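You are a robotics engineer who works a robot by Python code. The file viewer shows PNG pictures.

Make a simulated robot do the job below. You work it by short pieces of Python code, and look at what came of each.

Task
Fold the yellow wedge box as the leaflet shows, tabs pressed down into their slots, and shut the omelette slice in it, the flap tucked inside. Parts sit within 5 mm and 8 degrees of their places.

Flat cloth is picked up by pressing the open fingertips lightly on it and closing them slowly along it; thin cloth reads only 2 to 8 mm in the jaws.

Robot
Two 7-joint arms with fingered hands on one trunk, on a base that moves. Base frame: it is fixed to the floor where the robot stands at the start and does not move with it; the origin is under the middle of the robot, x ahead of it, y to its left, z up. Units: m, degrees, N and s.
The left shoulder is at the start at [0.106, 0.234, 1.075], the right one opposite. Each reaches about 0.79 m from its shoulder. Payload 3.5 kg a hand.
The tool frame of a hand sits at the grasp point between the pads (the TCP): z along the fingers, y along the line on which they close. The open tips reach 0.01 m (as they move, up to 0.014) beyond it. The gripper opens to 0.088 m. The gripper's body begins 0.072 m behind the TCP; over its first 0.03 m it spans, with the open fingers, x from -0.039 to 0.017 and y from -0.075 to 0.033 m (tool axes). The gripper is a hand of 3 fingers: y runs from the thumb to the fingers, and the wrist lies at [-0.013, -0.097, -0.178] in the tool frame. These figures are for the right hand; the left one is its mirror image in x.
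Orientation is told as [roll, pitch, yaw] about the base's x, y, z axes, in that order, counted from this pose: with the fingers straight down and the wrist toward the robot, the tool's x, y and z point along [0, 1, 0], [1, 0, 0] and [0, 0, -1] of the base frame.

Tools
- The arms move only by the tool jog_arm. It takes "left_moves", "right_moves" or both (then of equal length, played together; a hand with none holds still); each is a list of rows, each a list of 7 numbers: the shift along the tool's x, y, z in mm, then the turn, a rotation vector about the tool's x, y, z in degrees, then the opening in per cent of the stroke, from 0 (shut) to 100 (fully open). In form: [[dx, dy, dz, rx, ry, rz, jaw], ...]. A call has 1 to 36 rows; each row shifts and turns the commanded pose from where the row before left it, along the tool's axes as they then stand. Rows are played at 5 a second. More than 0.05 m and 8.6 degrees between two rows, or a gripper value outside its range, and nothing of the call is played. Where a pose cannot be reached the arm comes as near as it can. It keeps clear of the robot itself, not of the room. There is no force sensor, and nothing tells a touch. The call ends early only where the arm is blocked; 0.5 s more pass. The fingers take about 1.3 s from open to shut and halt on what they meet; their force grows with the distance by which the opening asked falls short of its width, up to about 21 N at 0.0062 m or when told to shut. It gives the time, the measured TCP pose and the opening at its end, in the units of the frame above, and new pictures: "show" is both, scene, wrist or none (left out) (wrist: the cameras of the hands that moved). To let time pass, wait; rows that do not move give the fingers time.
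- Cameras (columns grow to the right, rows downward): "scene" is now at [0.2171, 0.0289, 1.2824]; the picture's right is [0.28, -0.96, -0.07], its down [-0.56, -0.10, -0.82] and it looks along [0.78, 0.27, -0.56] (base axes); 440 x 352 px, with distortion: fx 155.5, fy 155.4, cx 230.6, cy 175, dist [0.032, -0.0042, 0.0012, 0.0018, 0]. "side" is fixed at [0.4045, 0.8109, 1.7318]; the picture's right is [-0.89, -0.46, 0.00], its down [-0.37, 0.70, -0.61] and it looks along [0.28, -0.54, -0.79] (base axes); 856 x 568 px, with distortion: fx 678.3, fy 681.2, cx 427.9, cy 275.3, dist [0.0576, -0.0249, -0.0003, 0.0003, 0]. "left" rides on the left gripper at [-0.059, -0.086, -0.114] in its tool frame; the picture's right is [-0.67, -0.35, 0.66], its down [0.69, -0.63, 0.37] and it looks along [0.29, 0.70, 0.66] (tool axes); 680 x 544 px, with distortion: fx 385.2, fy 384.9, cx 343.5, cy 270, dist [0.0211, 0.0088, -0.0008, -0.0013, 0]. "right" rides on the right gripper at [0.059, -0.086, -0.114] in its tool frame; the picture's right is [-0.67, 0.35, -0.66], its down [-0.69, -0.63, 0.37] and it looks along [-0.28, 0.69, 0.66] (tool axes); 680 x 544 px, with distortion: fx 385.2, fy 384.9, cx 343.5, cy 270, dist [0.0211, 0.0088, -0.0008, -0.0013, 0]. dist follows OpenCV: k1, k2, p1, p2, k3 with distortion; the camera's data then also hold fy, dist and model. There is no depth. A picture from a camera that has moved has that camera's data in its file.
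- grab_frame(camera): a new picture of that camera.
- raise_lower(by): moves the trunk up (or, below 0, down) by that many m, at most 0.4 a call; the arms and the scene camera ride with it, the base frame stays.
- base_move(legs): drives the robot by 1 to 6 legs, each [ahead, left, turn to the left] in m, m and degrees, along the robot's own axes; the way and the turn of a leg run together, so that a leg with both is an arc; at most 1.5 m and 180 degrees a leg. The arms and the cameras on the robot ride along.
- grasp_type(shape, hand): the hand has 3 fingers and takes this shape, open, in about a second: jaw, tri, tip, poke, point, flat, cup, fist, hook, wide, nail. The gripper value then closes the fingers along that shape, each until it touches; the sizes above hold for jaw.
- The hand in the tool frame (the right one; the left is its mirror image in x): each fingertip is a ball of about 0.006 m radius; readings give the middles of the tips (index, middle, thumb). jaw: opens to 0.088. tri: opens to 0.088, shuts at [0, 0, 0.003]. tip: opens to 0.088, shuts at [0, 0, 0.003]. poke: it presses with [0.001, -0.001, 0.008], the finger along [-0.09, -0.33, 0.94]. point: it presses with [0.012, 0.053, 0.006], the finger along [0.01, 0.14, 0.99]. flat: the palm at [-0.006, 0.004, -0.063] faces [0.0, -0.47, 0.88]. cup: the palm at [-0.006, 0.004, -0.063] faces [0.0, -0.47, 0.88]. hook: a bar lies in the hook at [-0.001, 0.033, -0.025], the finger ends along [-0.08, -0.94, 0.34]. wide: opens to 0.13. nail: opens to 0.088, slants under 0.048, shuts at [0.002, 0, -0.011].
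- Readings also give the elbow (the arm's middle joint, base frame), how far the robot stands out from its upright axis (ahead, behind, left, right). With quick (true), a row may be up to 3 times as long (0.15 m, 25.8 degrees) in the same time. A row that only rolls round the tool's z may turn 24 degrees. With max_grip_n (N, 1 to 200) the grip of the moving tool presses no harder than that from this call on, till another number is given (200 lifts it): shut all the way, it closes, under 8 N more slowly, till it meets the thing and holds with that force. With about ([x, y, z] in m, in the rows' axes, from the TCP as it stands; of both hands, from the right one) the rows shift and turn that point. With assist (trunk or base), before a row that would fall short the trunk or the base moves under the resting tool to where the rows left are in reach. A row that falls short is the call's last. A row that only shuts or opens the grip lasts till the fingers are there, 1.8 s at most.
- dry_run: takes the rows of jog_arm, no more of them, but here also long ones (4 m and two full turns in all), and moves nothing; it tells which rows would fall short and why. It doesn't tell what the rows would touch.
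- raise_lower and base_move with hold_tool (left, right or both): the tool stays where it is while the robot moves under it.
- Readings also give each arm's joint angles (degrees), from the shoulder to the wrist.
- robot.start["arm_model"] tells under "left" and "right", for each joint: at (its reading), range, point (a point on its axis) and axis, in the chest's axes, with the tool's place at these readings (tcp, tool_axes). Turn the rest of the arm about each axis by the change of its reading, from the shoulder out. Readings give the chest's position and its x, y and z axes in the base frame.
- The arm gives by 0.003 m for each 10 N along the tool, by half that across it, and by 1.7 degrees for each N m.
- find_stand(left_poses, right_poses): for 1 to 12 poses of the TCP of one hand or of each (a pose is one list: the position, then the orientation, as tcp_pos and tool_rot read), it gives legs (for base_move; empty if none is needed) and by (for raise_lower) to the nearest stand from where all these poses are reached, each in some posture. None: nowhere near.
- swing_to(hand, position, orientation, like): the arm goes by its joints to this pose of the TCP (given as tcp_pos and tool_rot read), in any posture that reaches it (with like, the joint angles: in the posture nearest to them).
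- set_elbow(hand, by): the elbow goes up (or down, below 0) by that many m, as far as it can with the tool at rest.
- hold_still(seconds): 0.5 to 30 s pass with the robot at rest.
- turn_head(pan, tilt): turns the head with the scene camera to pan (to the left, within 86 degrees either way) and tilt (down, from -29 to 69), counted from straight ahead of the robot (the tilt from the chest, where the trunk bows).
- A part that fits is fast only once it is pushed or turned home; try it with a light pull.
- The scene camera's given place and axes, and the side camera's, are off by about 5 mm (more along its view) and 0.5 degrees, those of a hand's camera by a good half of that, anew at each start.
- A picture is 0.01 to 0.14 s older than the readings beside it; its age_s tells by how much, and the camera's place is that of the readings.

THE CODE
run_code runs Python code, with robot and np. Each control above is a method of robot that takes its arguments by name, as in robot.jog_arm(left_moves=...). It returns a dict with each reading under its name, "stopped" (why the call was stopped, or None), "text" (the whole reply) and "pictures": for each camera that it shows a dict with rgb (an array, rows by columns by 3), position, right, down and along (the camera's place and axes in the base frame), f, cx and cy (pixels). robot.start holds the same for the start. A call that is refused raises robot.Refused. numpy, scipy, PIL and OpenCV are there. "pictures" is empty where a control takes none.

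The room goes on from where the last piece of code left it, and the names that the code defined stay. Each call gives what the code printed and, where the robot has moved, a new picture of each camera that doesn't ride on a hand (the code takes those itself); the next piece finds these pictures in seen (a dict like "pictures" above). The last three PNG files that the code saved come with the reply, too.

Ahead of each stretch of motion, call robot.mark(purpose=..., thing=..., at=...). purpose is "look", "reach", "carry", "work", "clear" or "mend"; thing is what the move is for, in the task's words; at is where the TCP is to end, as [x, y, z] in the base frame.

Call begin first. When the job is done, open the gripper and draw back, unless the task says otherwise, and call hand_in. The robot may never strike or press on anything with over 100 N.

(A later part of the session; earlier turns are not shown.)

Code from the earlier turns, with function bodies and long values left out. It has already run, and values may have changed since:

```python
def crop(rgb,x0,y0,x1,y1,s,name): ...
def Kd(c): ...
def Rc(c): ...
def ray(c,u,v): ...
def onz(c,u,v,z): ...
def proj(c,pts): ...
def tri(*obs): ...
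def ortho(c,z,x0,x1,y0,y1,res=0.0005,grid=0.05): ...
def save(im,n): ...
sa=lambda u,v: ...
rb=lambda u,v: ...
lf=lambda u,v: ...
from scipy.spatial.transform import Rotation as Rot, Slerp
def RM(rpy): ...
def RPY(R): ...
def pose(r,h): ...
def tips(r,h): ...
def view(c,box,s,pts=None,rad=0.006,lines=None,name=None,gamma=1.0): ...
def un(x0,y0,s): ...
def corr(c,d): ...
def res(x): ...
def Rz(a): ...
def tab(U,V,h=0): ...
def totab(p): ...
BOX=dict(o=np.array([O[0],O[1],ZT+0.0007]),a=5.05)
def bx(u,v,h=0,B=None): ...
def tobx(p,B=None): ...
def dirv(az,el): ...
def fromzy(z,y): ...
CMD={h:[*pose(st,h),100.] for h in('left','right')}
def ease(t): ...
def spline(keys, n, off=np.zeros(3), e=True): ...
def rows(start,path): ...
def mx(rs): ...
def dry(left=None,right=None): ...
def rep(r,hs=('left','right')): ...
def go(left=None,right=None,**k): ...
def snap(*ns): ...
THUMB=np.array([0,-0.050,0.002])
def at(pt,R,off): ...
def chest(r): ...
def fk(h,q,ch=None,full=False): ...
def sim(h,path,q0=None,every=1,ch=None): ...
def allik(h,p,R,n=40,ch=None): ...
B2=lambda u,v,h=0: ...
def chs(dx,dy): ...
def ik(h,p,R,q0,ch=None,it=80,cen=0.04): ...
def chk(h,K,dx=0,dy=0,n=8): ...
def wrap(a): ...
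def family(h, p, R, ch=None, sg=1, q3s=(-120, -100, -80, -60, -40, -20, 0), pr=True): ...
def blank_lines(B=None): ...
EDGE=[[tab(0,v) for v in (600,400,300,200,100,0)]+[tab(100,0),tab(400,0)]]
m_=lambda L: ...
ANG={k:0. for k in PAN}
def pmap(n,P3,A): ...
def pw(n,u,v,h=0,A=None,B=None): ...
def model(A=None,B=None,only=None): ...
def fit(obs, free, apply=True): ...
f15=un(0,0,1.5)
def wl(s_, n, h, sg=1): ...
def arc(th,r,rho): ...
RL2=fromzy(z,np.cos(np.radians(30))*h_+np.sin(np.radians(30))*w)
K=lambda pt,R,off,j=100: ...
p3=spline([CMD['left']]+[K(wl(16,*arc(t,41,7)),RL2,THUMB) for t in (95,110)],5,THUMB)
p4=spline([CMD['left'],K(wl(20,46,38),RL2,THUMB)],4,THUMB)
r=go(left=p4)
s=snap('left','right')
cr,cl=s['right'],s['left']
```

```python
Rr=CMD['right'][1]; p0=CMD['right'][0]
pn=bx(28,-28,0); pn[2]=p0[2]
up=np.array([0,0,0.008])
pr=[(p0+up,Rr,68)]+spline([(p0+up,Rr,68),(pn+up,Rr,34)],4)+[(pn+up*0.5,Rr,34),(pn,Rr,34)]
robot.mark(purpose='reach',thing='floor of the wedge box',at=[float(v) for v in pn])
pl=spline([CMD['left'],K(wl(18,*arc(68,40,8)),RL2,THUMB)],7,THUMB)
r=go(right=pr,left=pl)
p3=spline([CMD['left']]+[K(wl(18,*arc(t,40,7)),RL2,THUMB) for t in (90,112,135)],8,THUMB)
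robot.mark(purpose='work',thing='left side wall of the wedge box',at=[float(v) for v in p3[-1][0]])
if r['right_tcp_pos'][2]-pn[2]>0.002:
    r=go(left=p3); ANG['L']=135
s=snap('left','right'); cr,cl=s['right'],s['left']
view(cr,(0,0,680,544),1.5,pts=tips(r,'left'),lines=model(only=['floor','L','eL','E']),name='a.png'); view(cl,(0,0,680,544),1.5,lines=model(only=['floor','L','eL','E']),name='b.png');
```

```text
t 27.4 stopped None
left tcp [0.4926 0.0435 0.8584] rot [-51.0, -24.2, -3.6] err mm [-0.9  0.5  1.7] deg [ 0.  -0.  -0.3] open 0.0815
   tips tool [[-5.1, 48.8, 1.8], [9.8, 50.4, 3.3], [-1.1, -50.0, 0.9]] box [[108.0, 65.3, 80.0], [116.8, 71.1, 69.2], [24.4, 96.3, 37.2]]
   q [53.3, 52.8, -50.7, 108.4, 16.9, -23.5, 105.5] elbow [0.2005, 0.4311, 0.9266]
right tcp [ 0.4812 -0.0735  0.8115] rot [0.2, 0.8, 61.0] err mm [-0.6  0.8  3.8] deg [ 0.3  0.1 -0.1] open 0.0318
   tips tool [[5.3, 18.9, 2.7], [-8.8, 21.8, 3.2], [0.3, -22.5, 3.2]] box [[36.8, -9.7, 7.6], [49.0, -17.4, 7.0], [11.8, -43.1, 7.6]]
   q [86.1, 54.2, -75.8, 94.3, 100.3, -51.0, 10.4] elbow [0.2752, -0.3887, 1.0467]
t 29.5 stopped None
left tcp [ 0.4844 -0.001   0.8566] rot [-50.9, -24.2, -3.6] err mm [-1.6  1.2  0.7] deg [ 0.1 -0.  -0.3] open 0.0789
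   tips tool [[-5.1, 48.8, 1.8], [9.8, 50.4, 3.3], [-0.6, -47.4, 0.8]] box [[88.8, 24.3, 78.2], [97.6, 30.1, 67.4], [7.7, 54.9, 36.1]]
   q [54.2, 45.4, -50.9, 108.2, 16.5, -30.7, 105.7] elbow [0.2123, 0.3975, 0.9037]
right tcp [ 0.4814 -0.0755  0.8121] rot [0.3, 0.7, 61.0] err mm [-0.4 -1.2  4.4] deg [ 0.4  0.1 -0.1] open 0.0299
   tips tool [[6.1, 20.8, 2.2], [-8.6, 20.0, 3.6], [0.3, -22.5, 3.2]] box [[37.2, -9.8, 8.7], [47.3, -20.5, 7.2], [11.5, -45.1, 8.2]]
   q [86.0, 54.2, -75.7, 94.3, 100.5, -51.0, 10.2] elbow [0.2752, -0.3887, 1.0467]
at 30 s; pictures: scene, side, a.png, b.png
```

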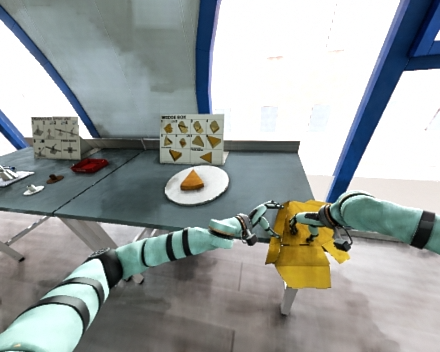

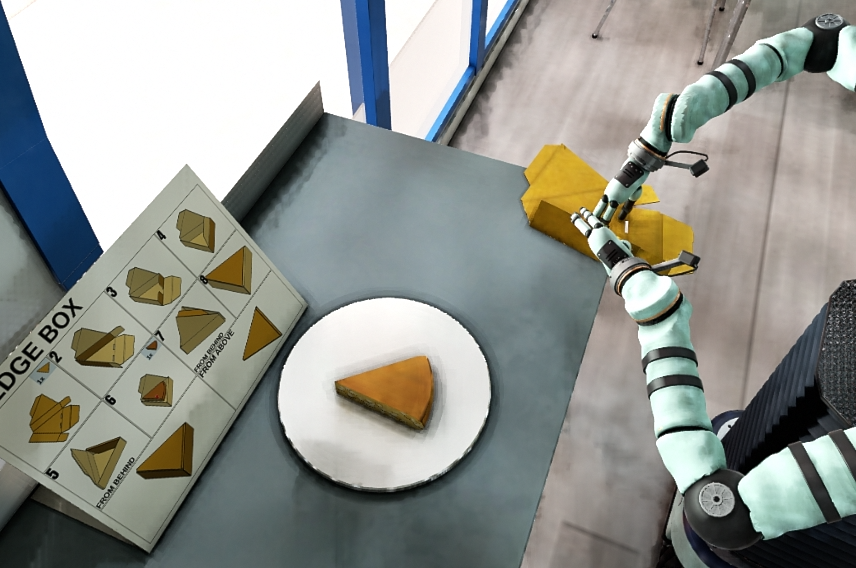

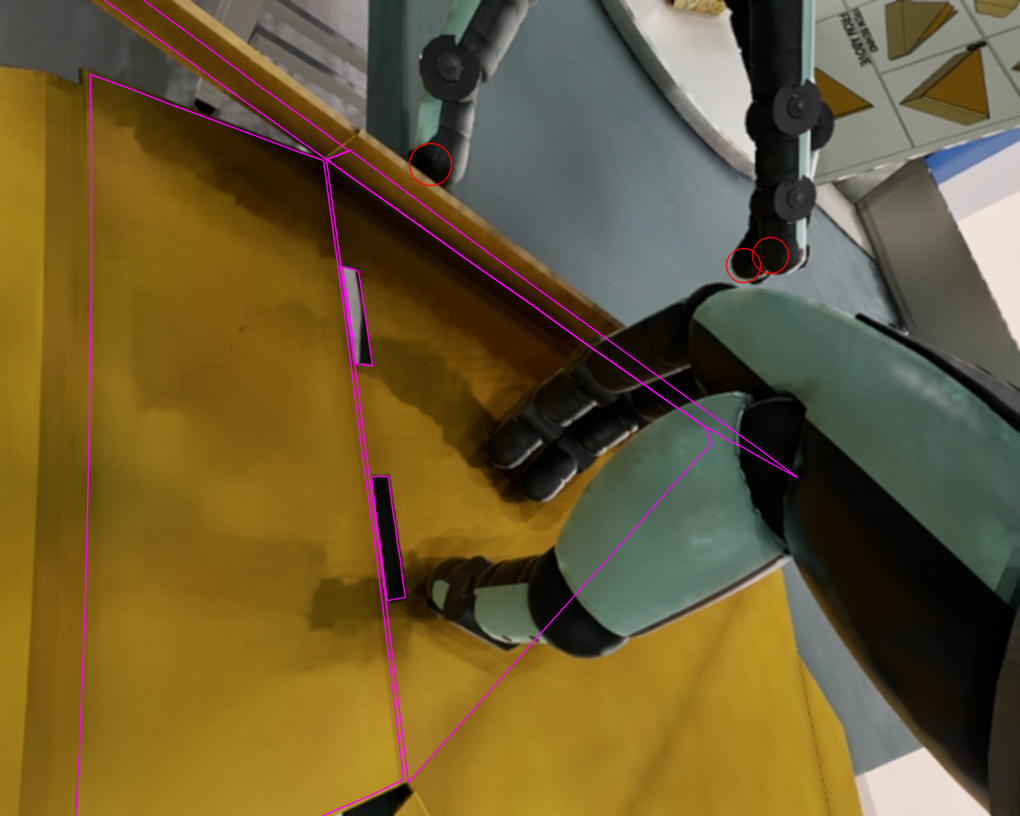

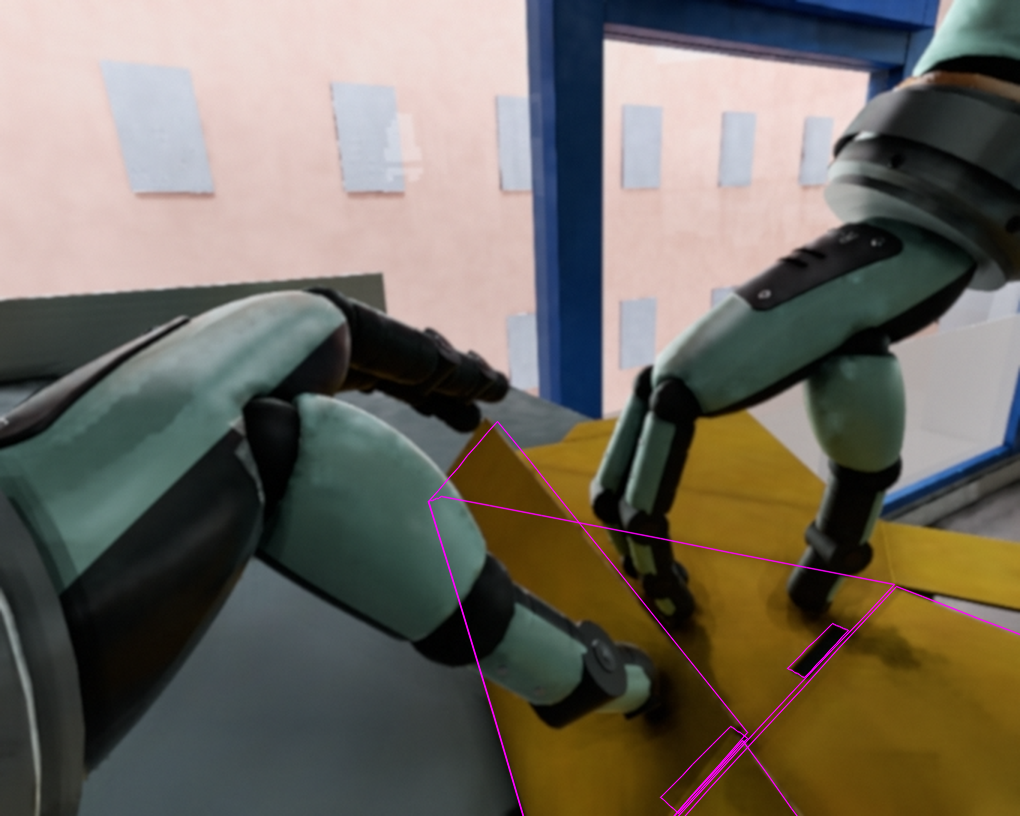

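```python
fit([(cl,f15(490,420),'L',(196.2,51.8)),(cr,f15(356,135),'L',(21.2,129.7)),(cr,f15(560,285),'L',((21.2,129.7),(196.2,51.8)))],['L'])
p3=spline([CMD['left'],K(wl(18,*arc(141,40,7)),RL2,THUMB)],2,THUMB)
robot.mark(purpose='work',thing='left side wall of the wedge box',at=[float(v) for v in p3[-1][0]])
r=go(left=p3); s1=snap('left','right')
p4=spline([CMD['left'],K(wl(20,-5,46),RL2,THUMB),K(wl(24,26,50),RL2,THUMB)],6,THUMB)
robot.mark(purpose='clear',thing='left side wall of the wedge box',at=[float(v) for v in p4[-1][0]])
r=go(left=p4); s=snap('left','right'); cr,cl=s['right'],s['left']
ANG['L']=135; view(s1['right'],(100,0,500,300),2,lines=model(only=['floor','L','eL','E']),name='c.png')
ANG['L']=90
view(cr,(0,0,680,544),1.5,pts=tips(r,'left'),lines=model(only=['floor','L','eL','E']),name='a.png'); view(cl,(0,0,680,544),1.5,lines=model(only=['floor','L','eL','E']),name='b.png');
```

```text
res [ 0.8 -2.3  1.7 -0.  -1.1]
box [ 0.4476 -0.0543  0.801 ] table [-13.4 108.8   0.5] a 14.6 {'L': 130.9, 'R': 0.0, 'eL': 0.0, 'eR': 0.0, 'lid': 0.0, 'flap': 0.0, 'E': -0.2, 'S': 0.0, 'I': 0.0}
t 30.5 stopped None
left tcp [ 0.4844 -0.0047  0.8563] rot [-50.9, -24.2, -3.7] err mm [-1.1  0.8  3.1] deg [ 0.1 -0.  -0.4] open 0.078
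   tips tool [[-5.1, 48.8, 1.8], [9.8, 50.4, 3.3], [-1.3, -46.3, 0.8]] box [[87.8, 20.7, 77.9], [96.7, 26.4, 67.1], [7.4, 50.7, 36.8]]
   q [54.7, 45.0, -51.8, 107.9, 15.0, -30.9, 107.5] elbow [0.2149, 0.398, 0.9036]
right tcp [ 0.4816 -0.0754  0.812 ] rot [0.3, 0.7, 61.0] err mm [-0.2 -1.1  4.3] deg [ 0.4  0.1 -0.1] open 0.0308
   tips tool [[6.1, 20.8, 2.2], [-8.6, 21.5, 2.3], [0.3, -22.5, 3.2]] box [[37.4, -9.7, 8.6], [48.6, -19.4, 8.4], [11.7, -45.1, 8.1]]
   q [86.1, 54.2, -75.7, 94.3, 100.5, -51.0, 10.2] elbow [0.2752, -0.3887, 1.0467]
t 32.1 stopped None
left tcp [0.4986 0.0455 0.874 ] rot [-51.0, -24.2, -3.5] err mm [-1.4 -0.   1.4] deg [ 0.  -0.  -0.2] open 0.0859
   tips tool [[-5.1, 48.8, 1.8], [9.8, 50.4, 3.3], [-0.1, -49.4, 1.6]] box [[114.3, 65.8, 95.6], [123.1, 71.6, 84.8], [31.7, 96.4, 51.9]]
   q [56.0, 54.5, -51.3, 108.6, 20.0, -23.8, 105.5] elbow [0.2101, 0.4315, 0.9407]
right tcp [ 0.4817 -0.0754  0.8121] rot [0.3, 0.7, 61.0] err mm [-0.1 -1.1  4.4] deg [ 0.4  0.1 -0.1] open 0.0305
   tips tool [[6.1, 20.8, 2.2], [-8.6, 21.5, 2.3], [0.3, -22.5, 3.2]] box [[37.5, -9.8, 8.7], [48.7, -19.4, 8.5], [11.8, -45.1, 8.2]]
   q [86.1, 54.2, -75.7, 94.4, 100.5, -51.0, 10.2] elbow [0.2752, -0.3887, 1.0467]
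at 32 s; pictures: scene, side, c.png, a.png, b.png
```

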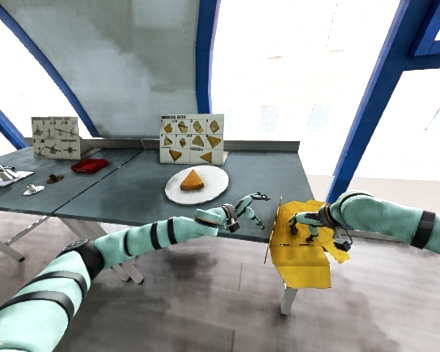

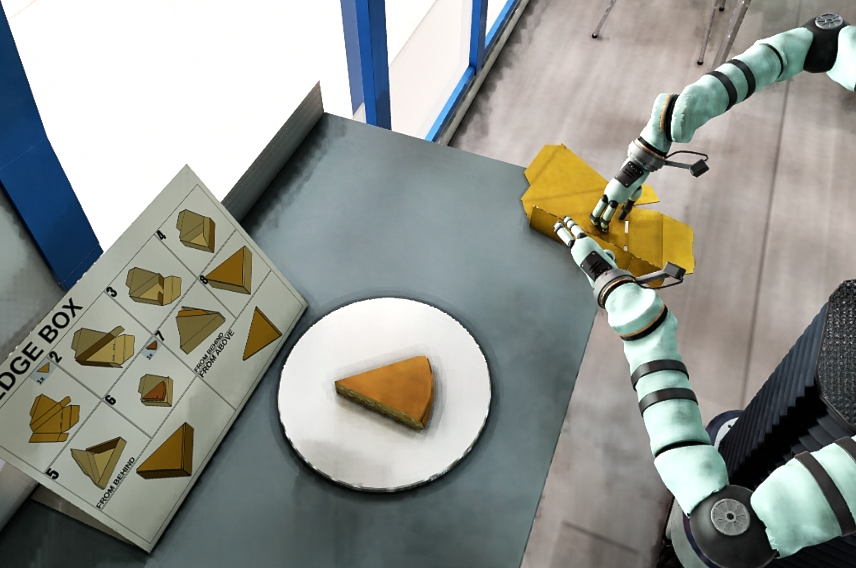

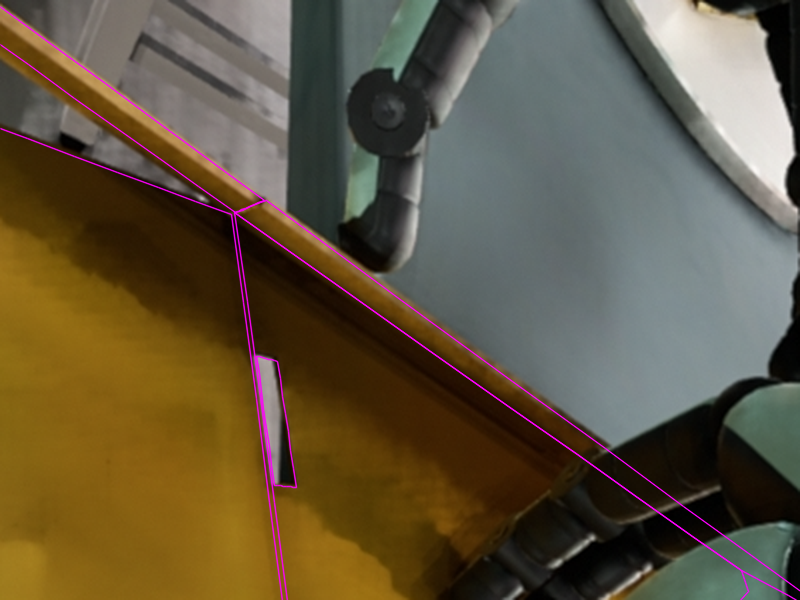

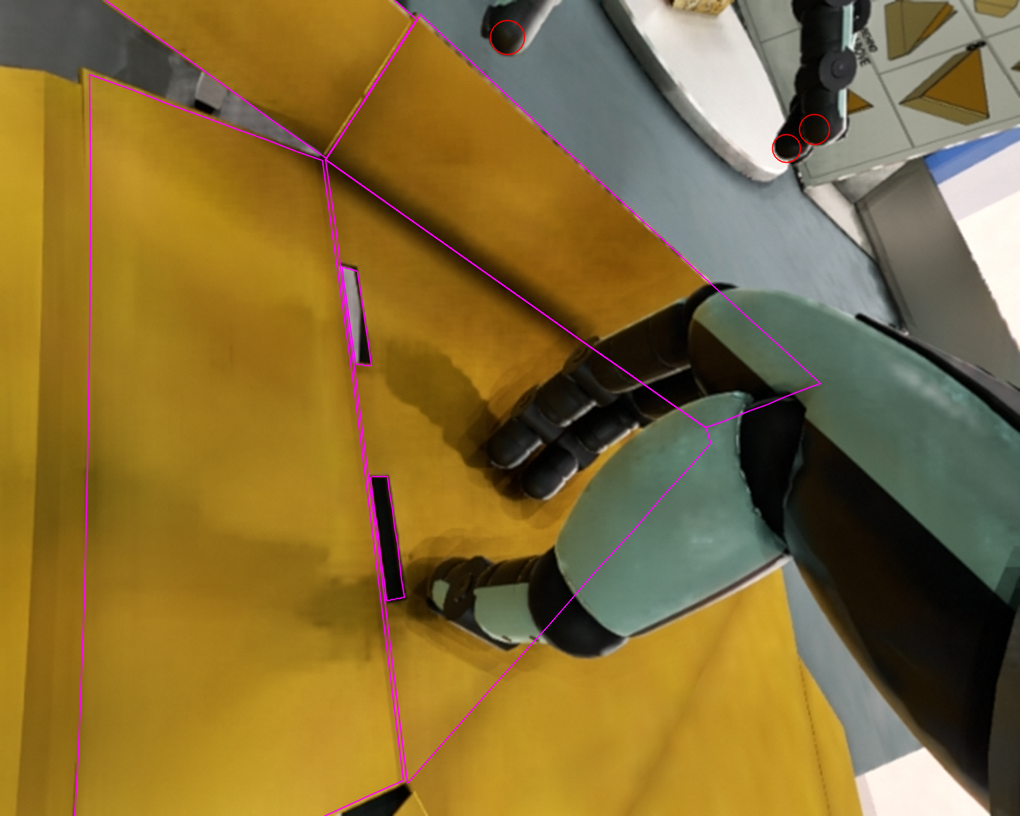

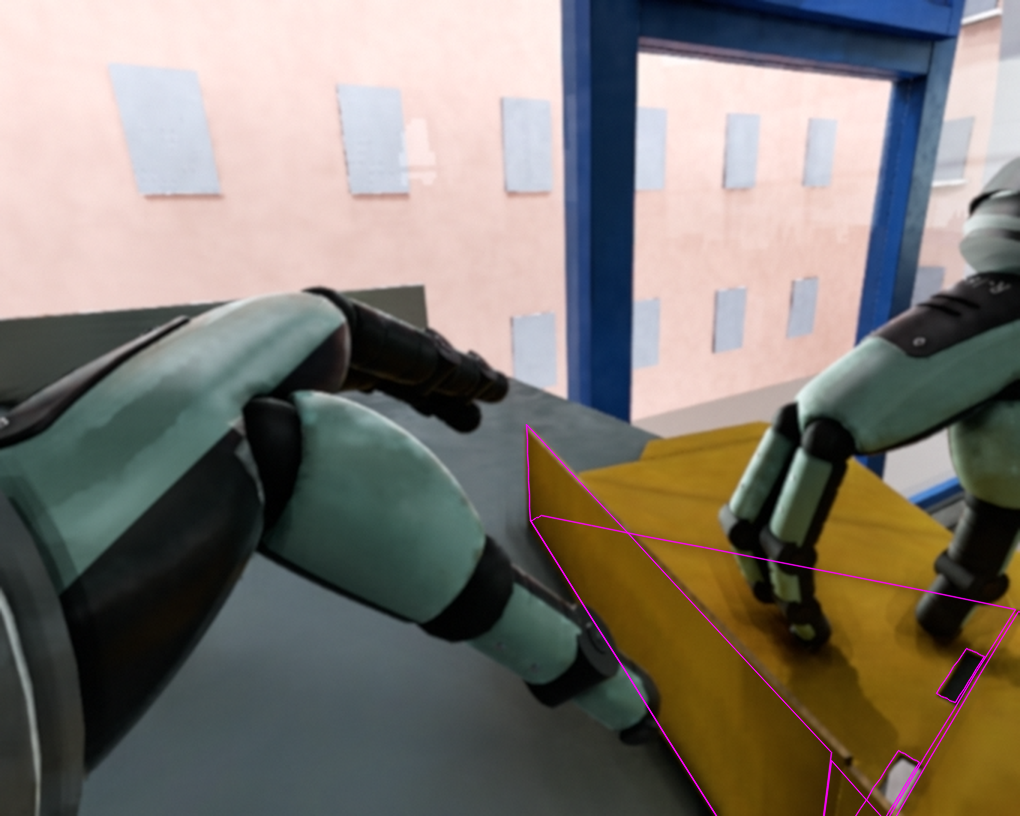

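```python
ANG['L']=90.5
a_=BOX['a']
def tilt(R,ax,deg): return R@Rot.from_euler(ax,deg,degrees=True).as_matrix()
RH=tilt(RM([0,0,a_-90]),'x',2.5)   # fingers a little lower than the thumb
print((RH@[0,0.1,0])[2])
FM=np.array([0.0023,0.0496,0.0025]); I=np.array([0.0046,0.0492,0.0015])
RW=fromzy(dirv(a_+114,-35),dirv(a_+24,0))
def slerp(A,B,t): return Slerp([0,1],Rot.from_matrix([A,B]))(t).as_matrix()
Rr=CMD['right'][1]
pr=spline([CMD['right'],(CMD['right'][0]+[0,-0.006,0.022],Rr,45),K(wl(10,45,48,-1),slerp(Rr,RW,0.55),I,90),K(wl(0,80,15,-1),RW,I),K(wl(2,76,-24,-1),RW,I)],17,I)
pl=spline([CMD['left'],K(bx(95,50,100),slerp(RL2,RH,0.5),FM),K(bx(45,20,68),RH,FM),K(bx(38,16,16),RH,FM)],17,FM)
for p,R,j in pl: print(tobx(p+R@FM).round(0),tobx(p+R@THUMB).round(0))
for p,R,j in pr: print(tobx(p+R@I).round(0),tobx(p+R@THUMB).round(0))
d=dry(left=pl,right=pr)
```

```text
-0.0043619387365336
[119.  68.  91.] [33. 99. 51.]
[118.  67.  93.] [ 34. 103.  53.]
[116.  65.  95.] [ 35. 107.  55.]
[113.  63.  97.] [ 36. 112.  58.]
[109.  60.  99.] [ 38. 118.  60.]
[105.  57. 100.] [ 40. 123.  63.]
[100.  53. 100.] [ 42. 127.  66.]
[ 94.  49. 100.] [ 44. 130.  70.]
[87. 45. 99.] [ 45. 131.  73.]
[78. 39. 96.] [ 44. 131.  76.]
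[68. 34. 91.] [ 43. 129.  77.]
[59. 28. 85.] [ 42. 126.  77.]
[52. 24. 78.] [ 42. 123.  76.]
[46. 21. 70.] [ 42. 120.  74.]
[42. 18. 56.] [ 40. 118.  61.]
[40. 17. 33.] [ 37. 116.  38.]
[38. 16. 16.] [ 36. 115.  21.]
[58.  8. 17.] [ -7. -67.  18.]
[57.  4. 27.] [ -9. -71.  28.]
[54. -6. 32.] [-13. -79.  32.]
[ 51. -20.  37.] [-18. -92.  35.]
[ 46. -40.  41.] [ -25. -110.   38.]
[ 40. -64.  44.] [ -33. -131.   40.]
[ 34. -88.  46.] [ -41. -152.   41.]
[  30. -108.   48.] [ -48. -169.   41.]
[  27. -121.   48.] [ -53. -179.   41.]
[  27. -131.   46.] [ -56. -186.   39.]
[  28. -141.   41.] [ -56. -192.   35.]
[  30. -148.   34.] [ -56. -196.   28.]
[  32. -153.   26.] [ -56. -198.   21.]
[  33. -155.   18.] [ -57. -198.   14.]
[  33. -154.    6.] [ -57. -197.    2.]
[  33. -152.  -11.] [ -57. -195.  -15.]
[  33. -150.  -24.] [ -57. -193.  -28.]
{'left_moves': (17, (np.float64(23.3), np.float64(7.1))), 'right_moves': (17, (np.float64(23.7), np.float64(5.5)))}
every row is in reach
left fingertips at the last pose, as now bent (base frame): [[0.472, -0.03, 0.819], [0.486, -0.027, 0.818], [0.452, 0.067, 0.824]]
right fingertips at the last pose, as now bent (base frame): [[0.495, -0.208, 0.776], [0.5, -0.214, 0.765], [0.463, -0.237, 0.773]]
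at 32 s; pictures: scene, side
```

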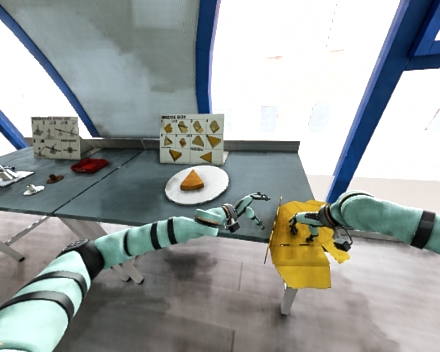

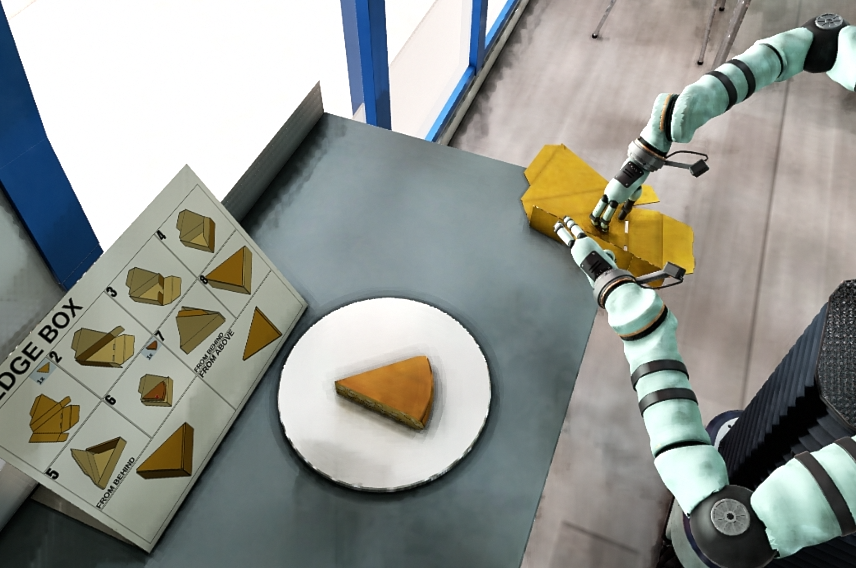

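```python
pl2=pl+[K(bx(38,16,8),RH,FM),K(bx(38,16,2.5),RH,FM)]
robot.mark(purpose='reach',thing='floor and right side wall of the wedge box',at=[float(v) for v in pr[-1][0]])
r=go(left=pl2,right=pr); s=snap('left','right'); cr,cl=s['right'],s['left']
view(cr,(0,0,680,544),1.5,pts=tips(r,'left'),lines=model()+EDGE,name='a.png'); view(cl,(0,0,680,544),1.5,pts=tips(r,'right'),lines=model(),name='b.png');
```

```text
t 36.9 stopped None
left tcp [0.4645 0.0169 0.812 ] rot [0.4, 1.9, -75.3] err mm [-1.1 -1.1  3.8] deg [-0.5 -0.5  0. ] open 0.0853
   tips tool [[-5.1, 48.8, 1.8], [9.8, 50.4, 3.3], [-0.1, -49.4, 1.6]] box [[29.3, 15.9, 7.5], [44.2, 14.4, 6.1], [34.2, 114.1, 11.0]]
   q [128.4, 33.2, -137.6, 88.7, 9.5, 21.0, 91.9] elbow [0.2949, 0.2432, 1.1963]
right tcp [ 0.4824 -0.2251  0.7748] rot [54.9, -0.1, 38.9] err mm [1.  0.2 0.7] deg [-0.  -0.1  0.3] open 0.0821
   tips tool [[5.1, 47.9, 2.8], [-11.0, 49.6, 3.6], [0.4, -50.1, 0.6]] box [[32.0, -149.6, -23.6], [37.1, -156.7, -37.2], [-55.5, -193.9, -26.3]]
   q [55.5, 47.3, -32.5, 52.5, 150.9, -93.2, 2.1] elbow [0.2177, -0.4096, 0.9208]
at 37 s; pictures: scene, side, a.png, b.png
```

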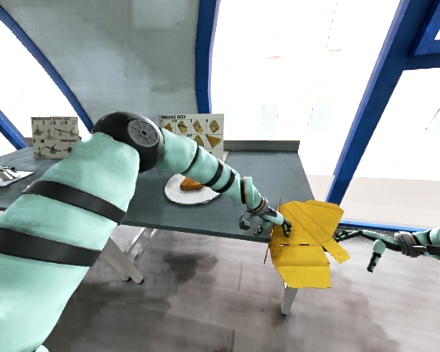

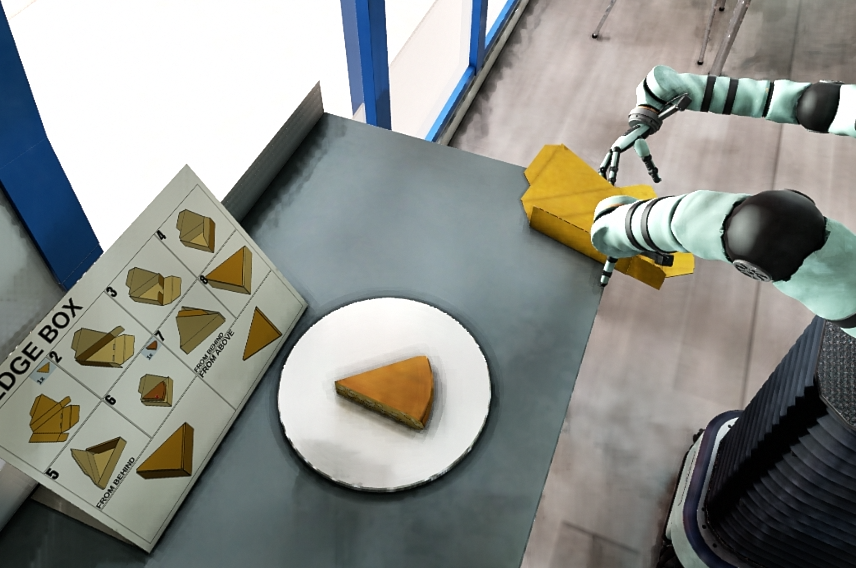

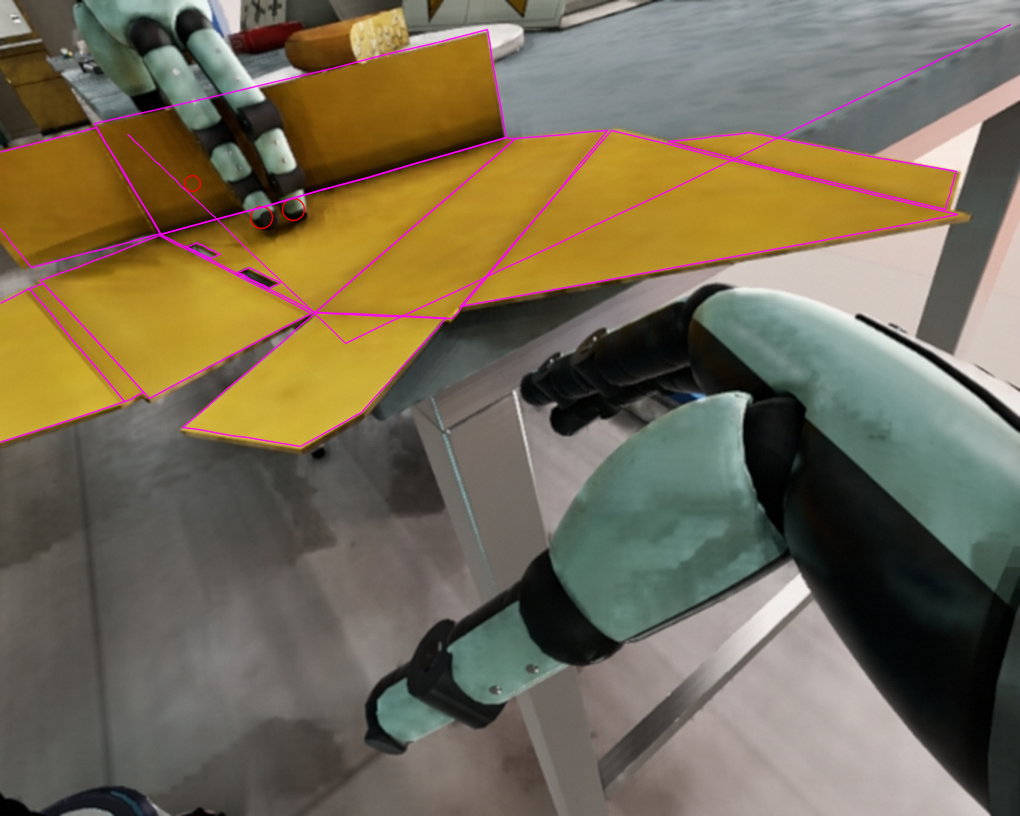

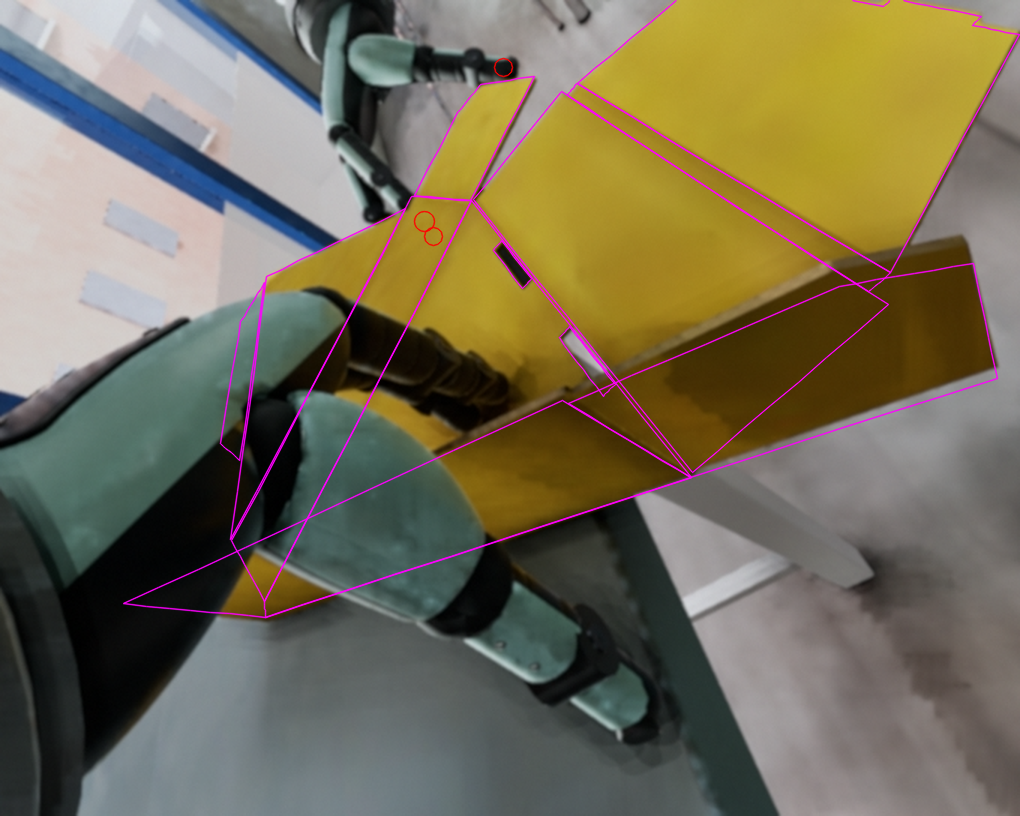

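```python
I=np.array([0.005,0.048,0.0028])
RW2=fromzy(dirv(a_+114,-48),dirv(a_+24,0))
ks=[CMD['right']]+[K(wl(*q,-1),RW,I) for q in[(6,55,-24),(8,53,0),(10,48,24),(14,36,35)]]+[K(wl(20,20,42,-1),slerp(RW,RW2,0.2),I),K(wl(24,*arc(100,42,7),-1),slerp(RW,RW2,0.6),I)]
pr=spline(ks,18,I)
d=dry(right=pr)
if 'every row' in d['text']:
    robot.mark(purpose='work',thing='right side wall of the wedge box',at=[float(v) for v in pr[-1][0]])
    r=go(right=pr); s=snap('left','right'); cr,cl=s['right'],s['left']; ANG['R']=100
    view(cr,(0,0,680,544),1.5,lines=model(),name='a.png'); view(cl,(0,0,680,544),1.5,pts=tips(r,'right'),lines=model(),name='b.png');
```

```text
{'right_moves': (18, (np.float64(11.0), np.float64(1.4)))}
every row is in reach
right fingertips at the last pose, as now bent (base frame): [[0.487, -0.118, 0.844], [0.494, -0.124, 0.832], [0.413, -0.183, 0.841]]
t 41.2 stopped None
left tcp [0.4649 0.0164 0.8119] rot [0.4, 1.8, -75.3] err mm [-0.7 -1.6  3.7] deg [-0.6 -0.6  0. ] open 0.086
   tips tool [[-5.1, 48.8, 1.8], [9.0, 51.0, 2.9], [-0.1, -49.4, 1.6]] box [[29.5, 15.3, 7.5], [43.7, 13.2, 6.5], [34.5, 113.5, 10.9]]
   q [128.3, 33.2, -137.5, 88.6, 9.5, 21.0, 91.7] elbow [0.2934, 0.2448, 1.1964]
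right tcp [ 0.4539 -0.1535  0.843 ] rot [47.2, 0.0, 38.8] err mm [ 1.2 -1.1  1.2] deg [-0.   0.   0.2] open 0.087
   tips tool [[5.4, 47.9, 3.2], [-11.0, 49.6, 3.6], [0.4, -50.1, 0.6]] box [[22.2, -72.4, 43.8], [28.2, -81.6, 31.5], [-65.0, -117.4, 41.9]]
   q [52.1, 52.7, -29.1, 85.3, 132.2, -78.0, 21.0] elbow [0.1965, -0.4336, 0.9316]
at 41 s; pictures: scene, side, a.png, b.png
```

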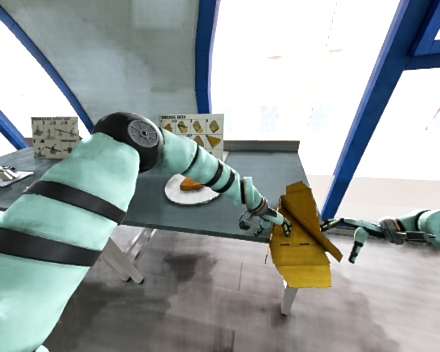

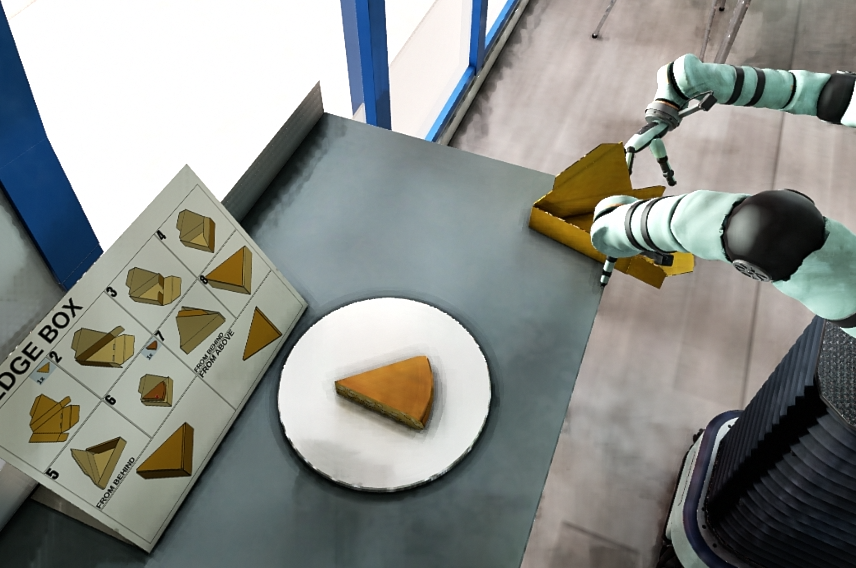

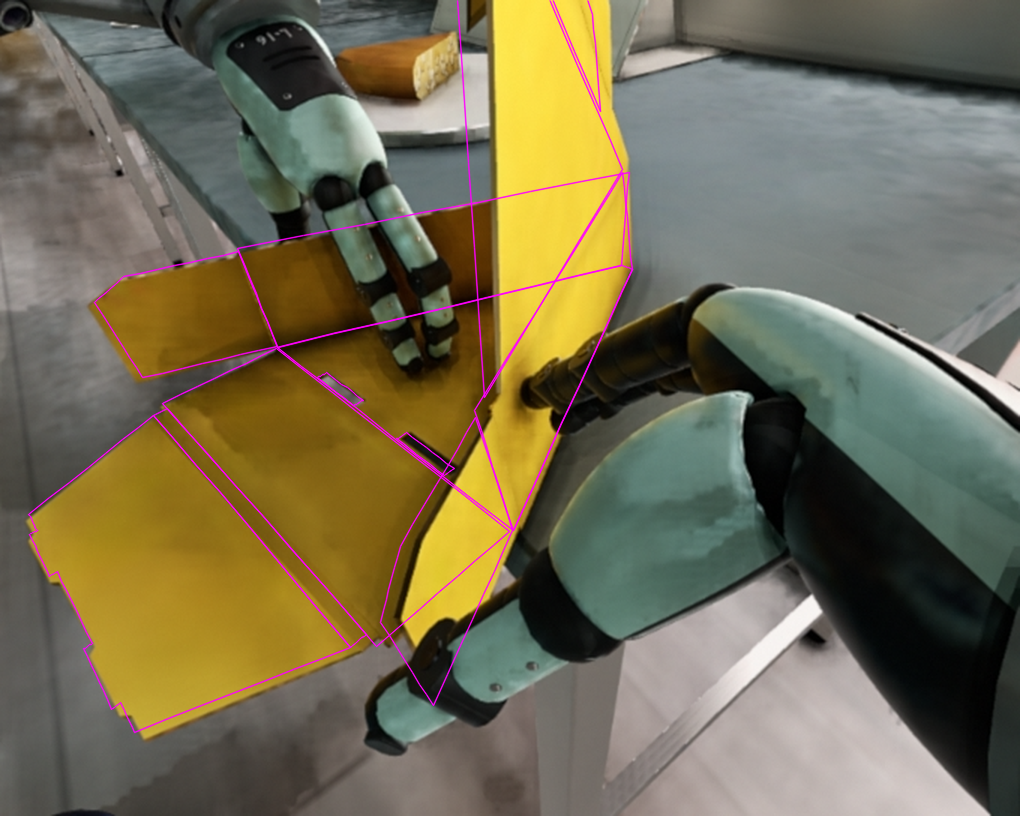

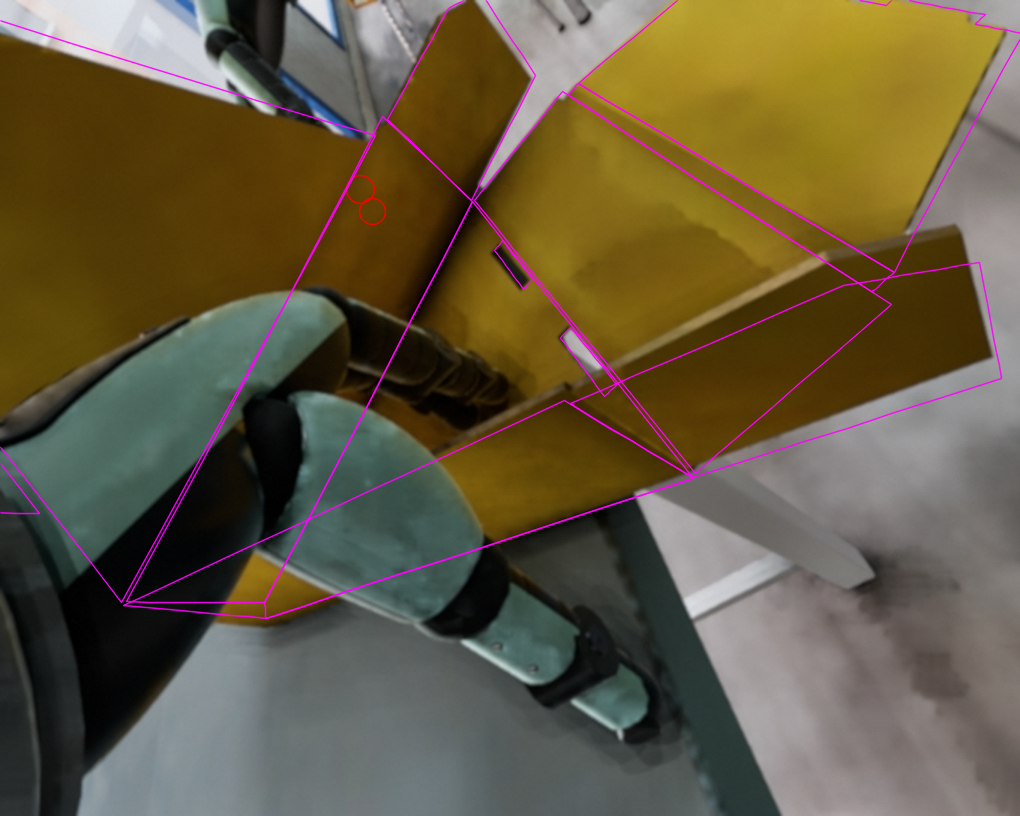

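```python
fit([(cr,f15(277,349),'floor',(0,81.8)),(cr,f15(513,529),'floor',(0,-81.8)),(cr,f15(144,738),'I',(-112,-53.2)),(cr,f15(27,520),'I',(-112,53.2)),(cr,f15(632,266),'floor',(175,-3.8)),
(cl,f15(473,202),'floor',(0,-81.8)),(cl,f15(1005,30),'I',(-112,53.2)),(cl,f15(992,355),'eL',(-54.3,106.6)),(cl,f15(385,120),'R',(21.8,-130)),(cr,f15(490,405),'R',(21.8,-130)),(cr,f15(493,100),'lid',((27.9,-126.5),(138.1,-226.9))),(cl,f15(568,387),'L',(21.2,129.7))],['x','y','a','R','L'])
a_=BOX['a']
RW3=fromzy(dirv(a_+106,-50),dirv(a_+16,0))
Rc_=CMD['right'][1]
pr=spline([CMD['right'],K(wl(45,*arc(97,42,8),-1),slerp(Rc_,RW3,0.6),I),K(wl(68,*arc(103,42,6),-1),RW3,I),K(wl(70,*arc(118,42,5.5),-1),RW3,I),K(wl(70,*arc(133,42,5.5),-1),RW3,I)],12,I)
pl=[(CMD['left'][0]-[0,0,0.0015],CMD['left'][1],100)]
robot.mark(purpose='work',thing='right side wall of the wedge box',at=[float(v) for v in pr[-1][0]])
r=go(right=pr,left=pl); s=snap('left','right'); cr,cl=s['right'],s['left']; ANG['R']=133
view(cr,(0,0,680,544),1.5,lines=model(),name='a.png'); view(cl,(0,0,680,544),1.5,pts=tips(r,'right'),lines=model(),name='b.png');
```

```text
res [-0.4  0.2  5.1  0.7  0.9  0.7  1.4  0.6 -1.5  1.  -3.6  0.4  1.5 -2.4  1.9  4.3 -7.1 -1.2  0.7  3.6  0.8 -2.7  0.2]
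box [ 0.4484 -0.056   0.801 ] table [-12.8 107.    0.5] a 15.8 {'L': 90.9, 'R': 97.3, 'eL': 0.0, 'eR': 0.0, 'lid': 0.0, 'flap': 0.0, 'E': -0.2, 'S': 0.0, 'I': 0.0}
t 44.1 stopped None
left tcp [0.4649 0.0164 0.8124] rot [0.7, 1.6, -75.4] err mm [-0.7 -1.6  5.7] deg [-0.7 -0.9 -0.1] open 0.0855
   tips tool [[-5.1, 48.8, 1.8], [9.4, 48.5, 3.9], [-0.1, -49.4, 1.6]] box [[29.5, 16.6, 8.2], [44.0, 16.7, 6.3], [36.5, 114.7, 11.2]]
   q [128.1, 33.5, -137.2, 88.7, 9.5, 20.8, 91.6] elbow [0.2937, 0.2439, 1.1973]
right tcp [ 0.4714 -0.1019  0.8353] rot [40.1, -0.2, 32.0] err mm [ 0.6 -0.8  0.9] deg [ 0.2 -0.1  0.2] open 0.0849
   tips tool [[5.7, 51.2, 1.4], [-11.0, 49.6, 3.6], [0.3, -50.9, 1.2]] box [[57.3, -31.0, 37.1], [59.0, -42.3, 24.6], [-39.5, -63.6, 33.4]]
   q [55.8, 49.6, -34.5, 91.2, 112.1, -66.4, 31.9] elbow [0.2148, -0.4178, 0.9318]
at 44 s; pictures: scene, side, a.png, b.png
```

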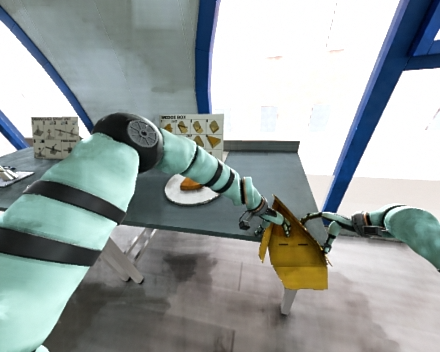

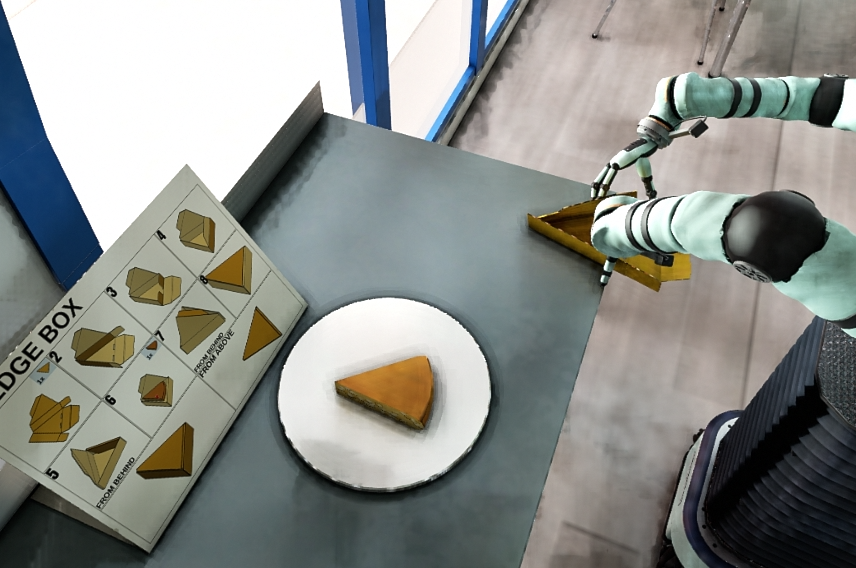

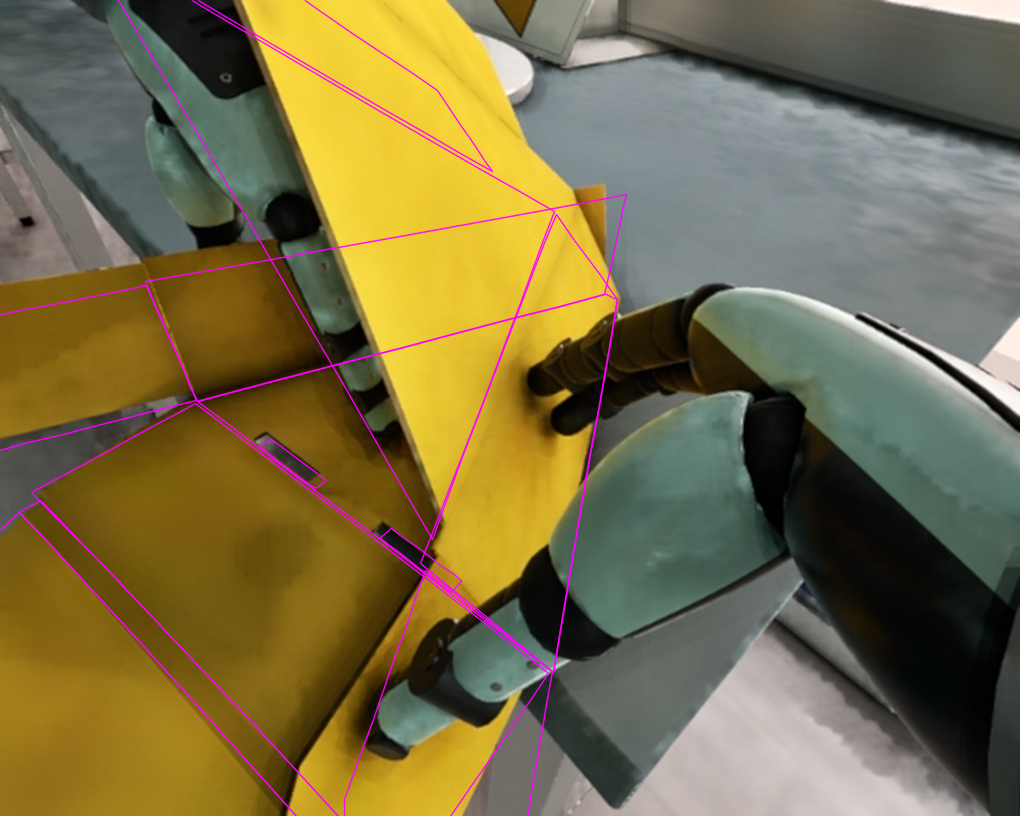

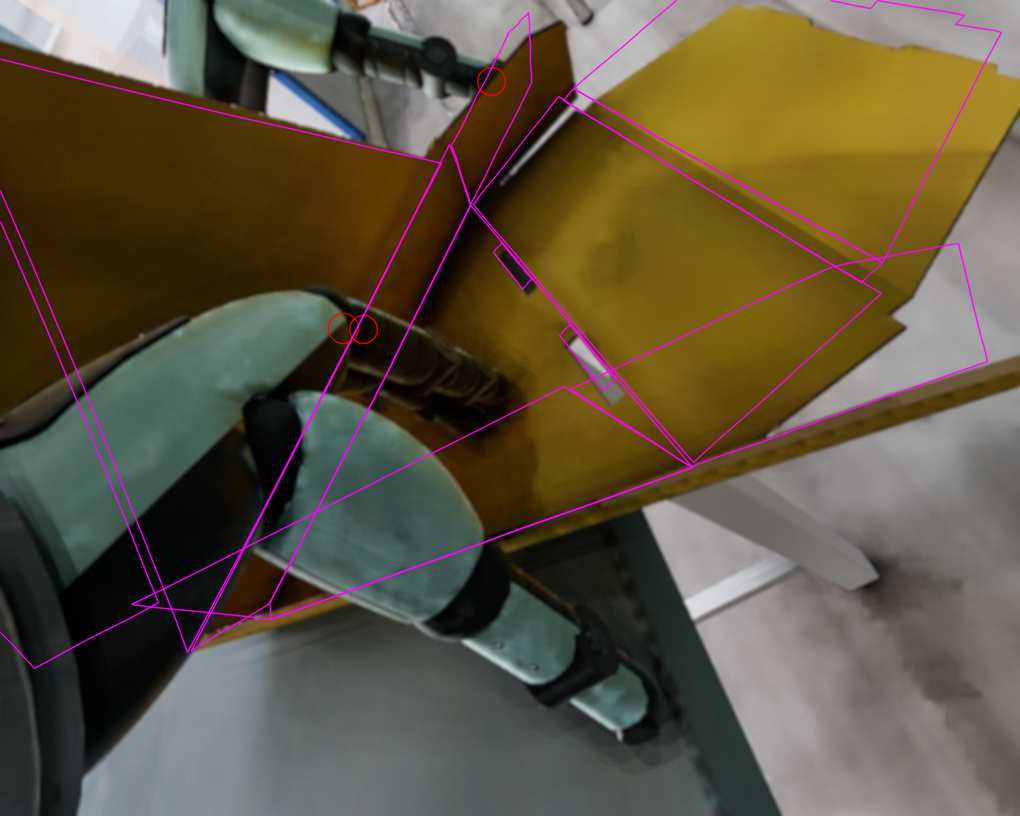

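```python
fit([(cr,f15(196,402),'floor',(0,81.8)),(cr,f15(553,671),'floor',(0,-81.8)),(cr,f15(617,298),'floor',(175,-3.8)),(cr,f15(267,433),'floor',(5.2,45)),(cl,f15(503,250),'floor',(0.4,-45)),
(cl,f15(452,146),'R',(21.8,-130)),(cr,f15(432,553),'R',(21.8,-130)),(cr,f15(606,184),'L',(196.2,51.8)),(cr,f15(145,262),'L',(21.2,129.7)),
(cr,f15(300,160),'lid',((27.9,-126.5),(138.1,-226.9))),(cl,f15(100,68),'lid',((27.9,-126.5),(138.1,-226.9))),
(cl,f15(905,327),'E',(-55.4,81)),(cl,f15(735,7),'I',(-112,-53.2)),(cr,f15(300,765),'eR',(-21.6,-145.3)),(cl,f15(562,22),'eR',(-38.2,-143.6))],['x','y','a','R','L','lid','E','eR'])
view(cr,(0,0,680,544),1.5,lines=model(),name='a.png'); view(cl,(0,0,680,544),1.5,pts=tips(r,'right'),lines=model(),name='b.png');
```

```text
res [ -0.1  -5.7  -9.8  -2.4   0.2   0.7   0.2  -0.6   1.6  -3.1 -11.5  -6.2  -2.4  -2.2   0.7   0.9  -1.5  -3.    0.2  -1.3  -5.9  -0.6  -3.    1.1   0.4   2.5
   0.3   3.2]
box [ 0.4477 -0.0523  0.801 ] table [-13.2 110.8   0.5] a 14.5 {'L': 74.9, 'R': 124.6, 'eL': 0.0, 'eR': 17.2, 'lid': -2.9, 'flap': 0.0, 'E': -6.8, 'S': 0.0, 'I': 0.0}
at 44 s; pictures: a.png, b.png
```

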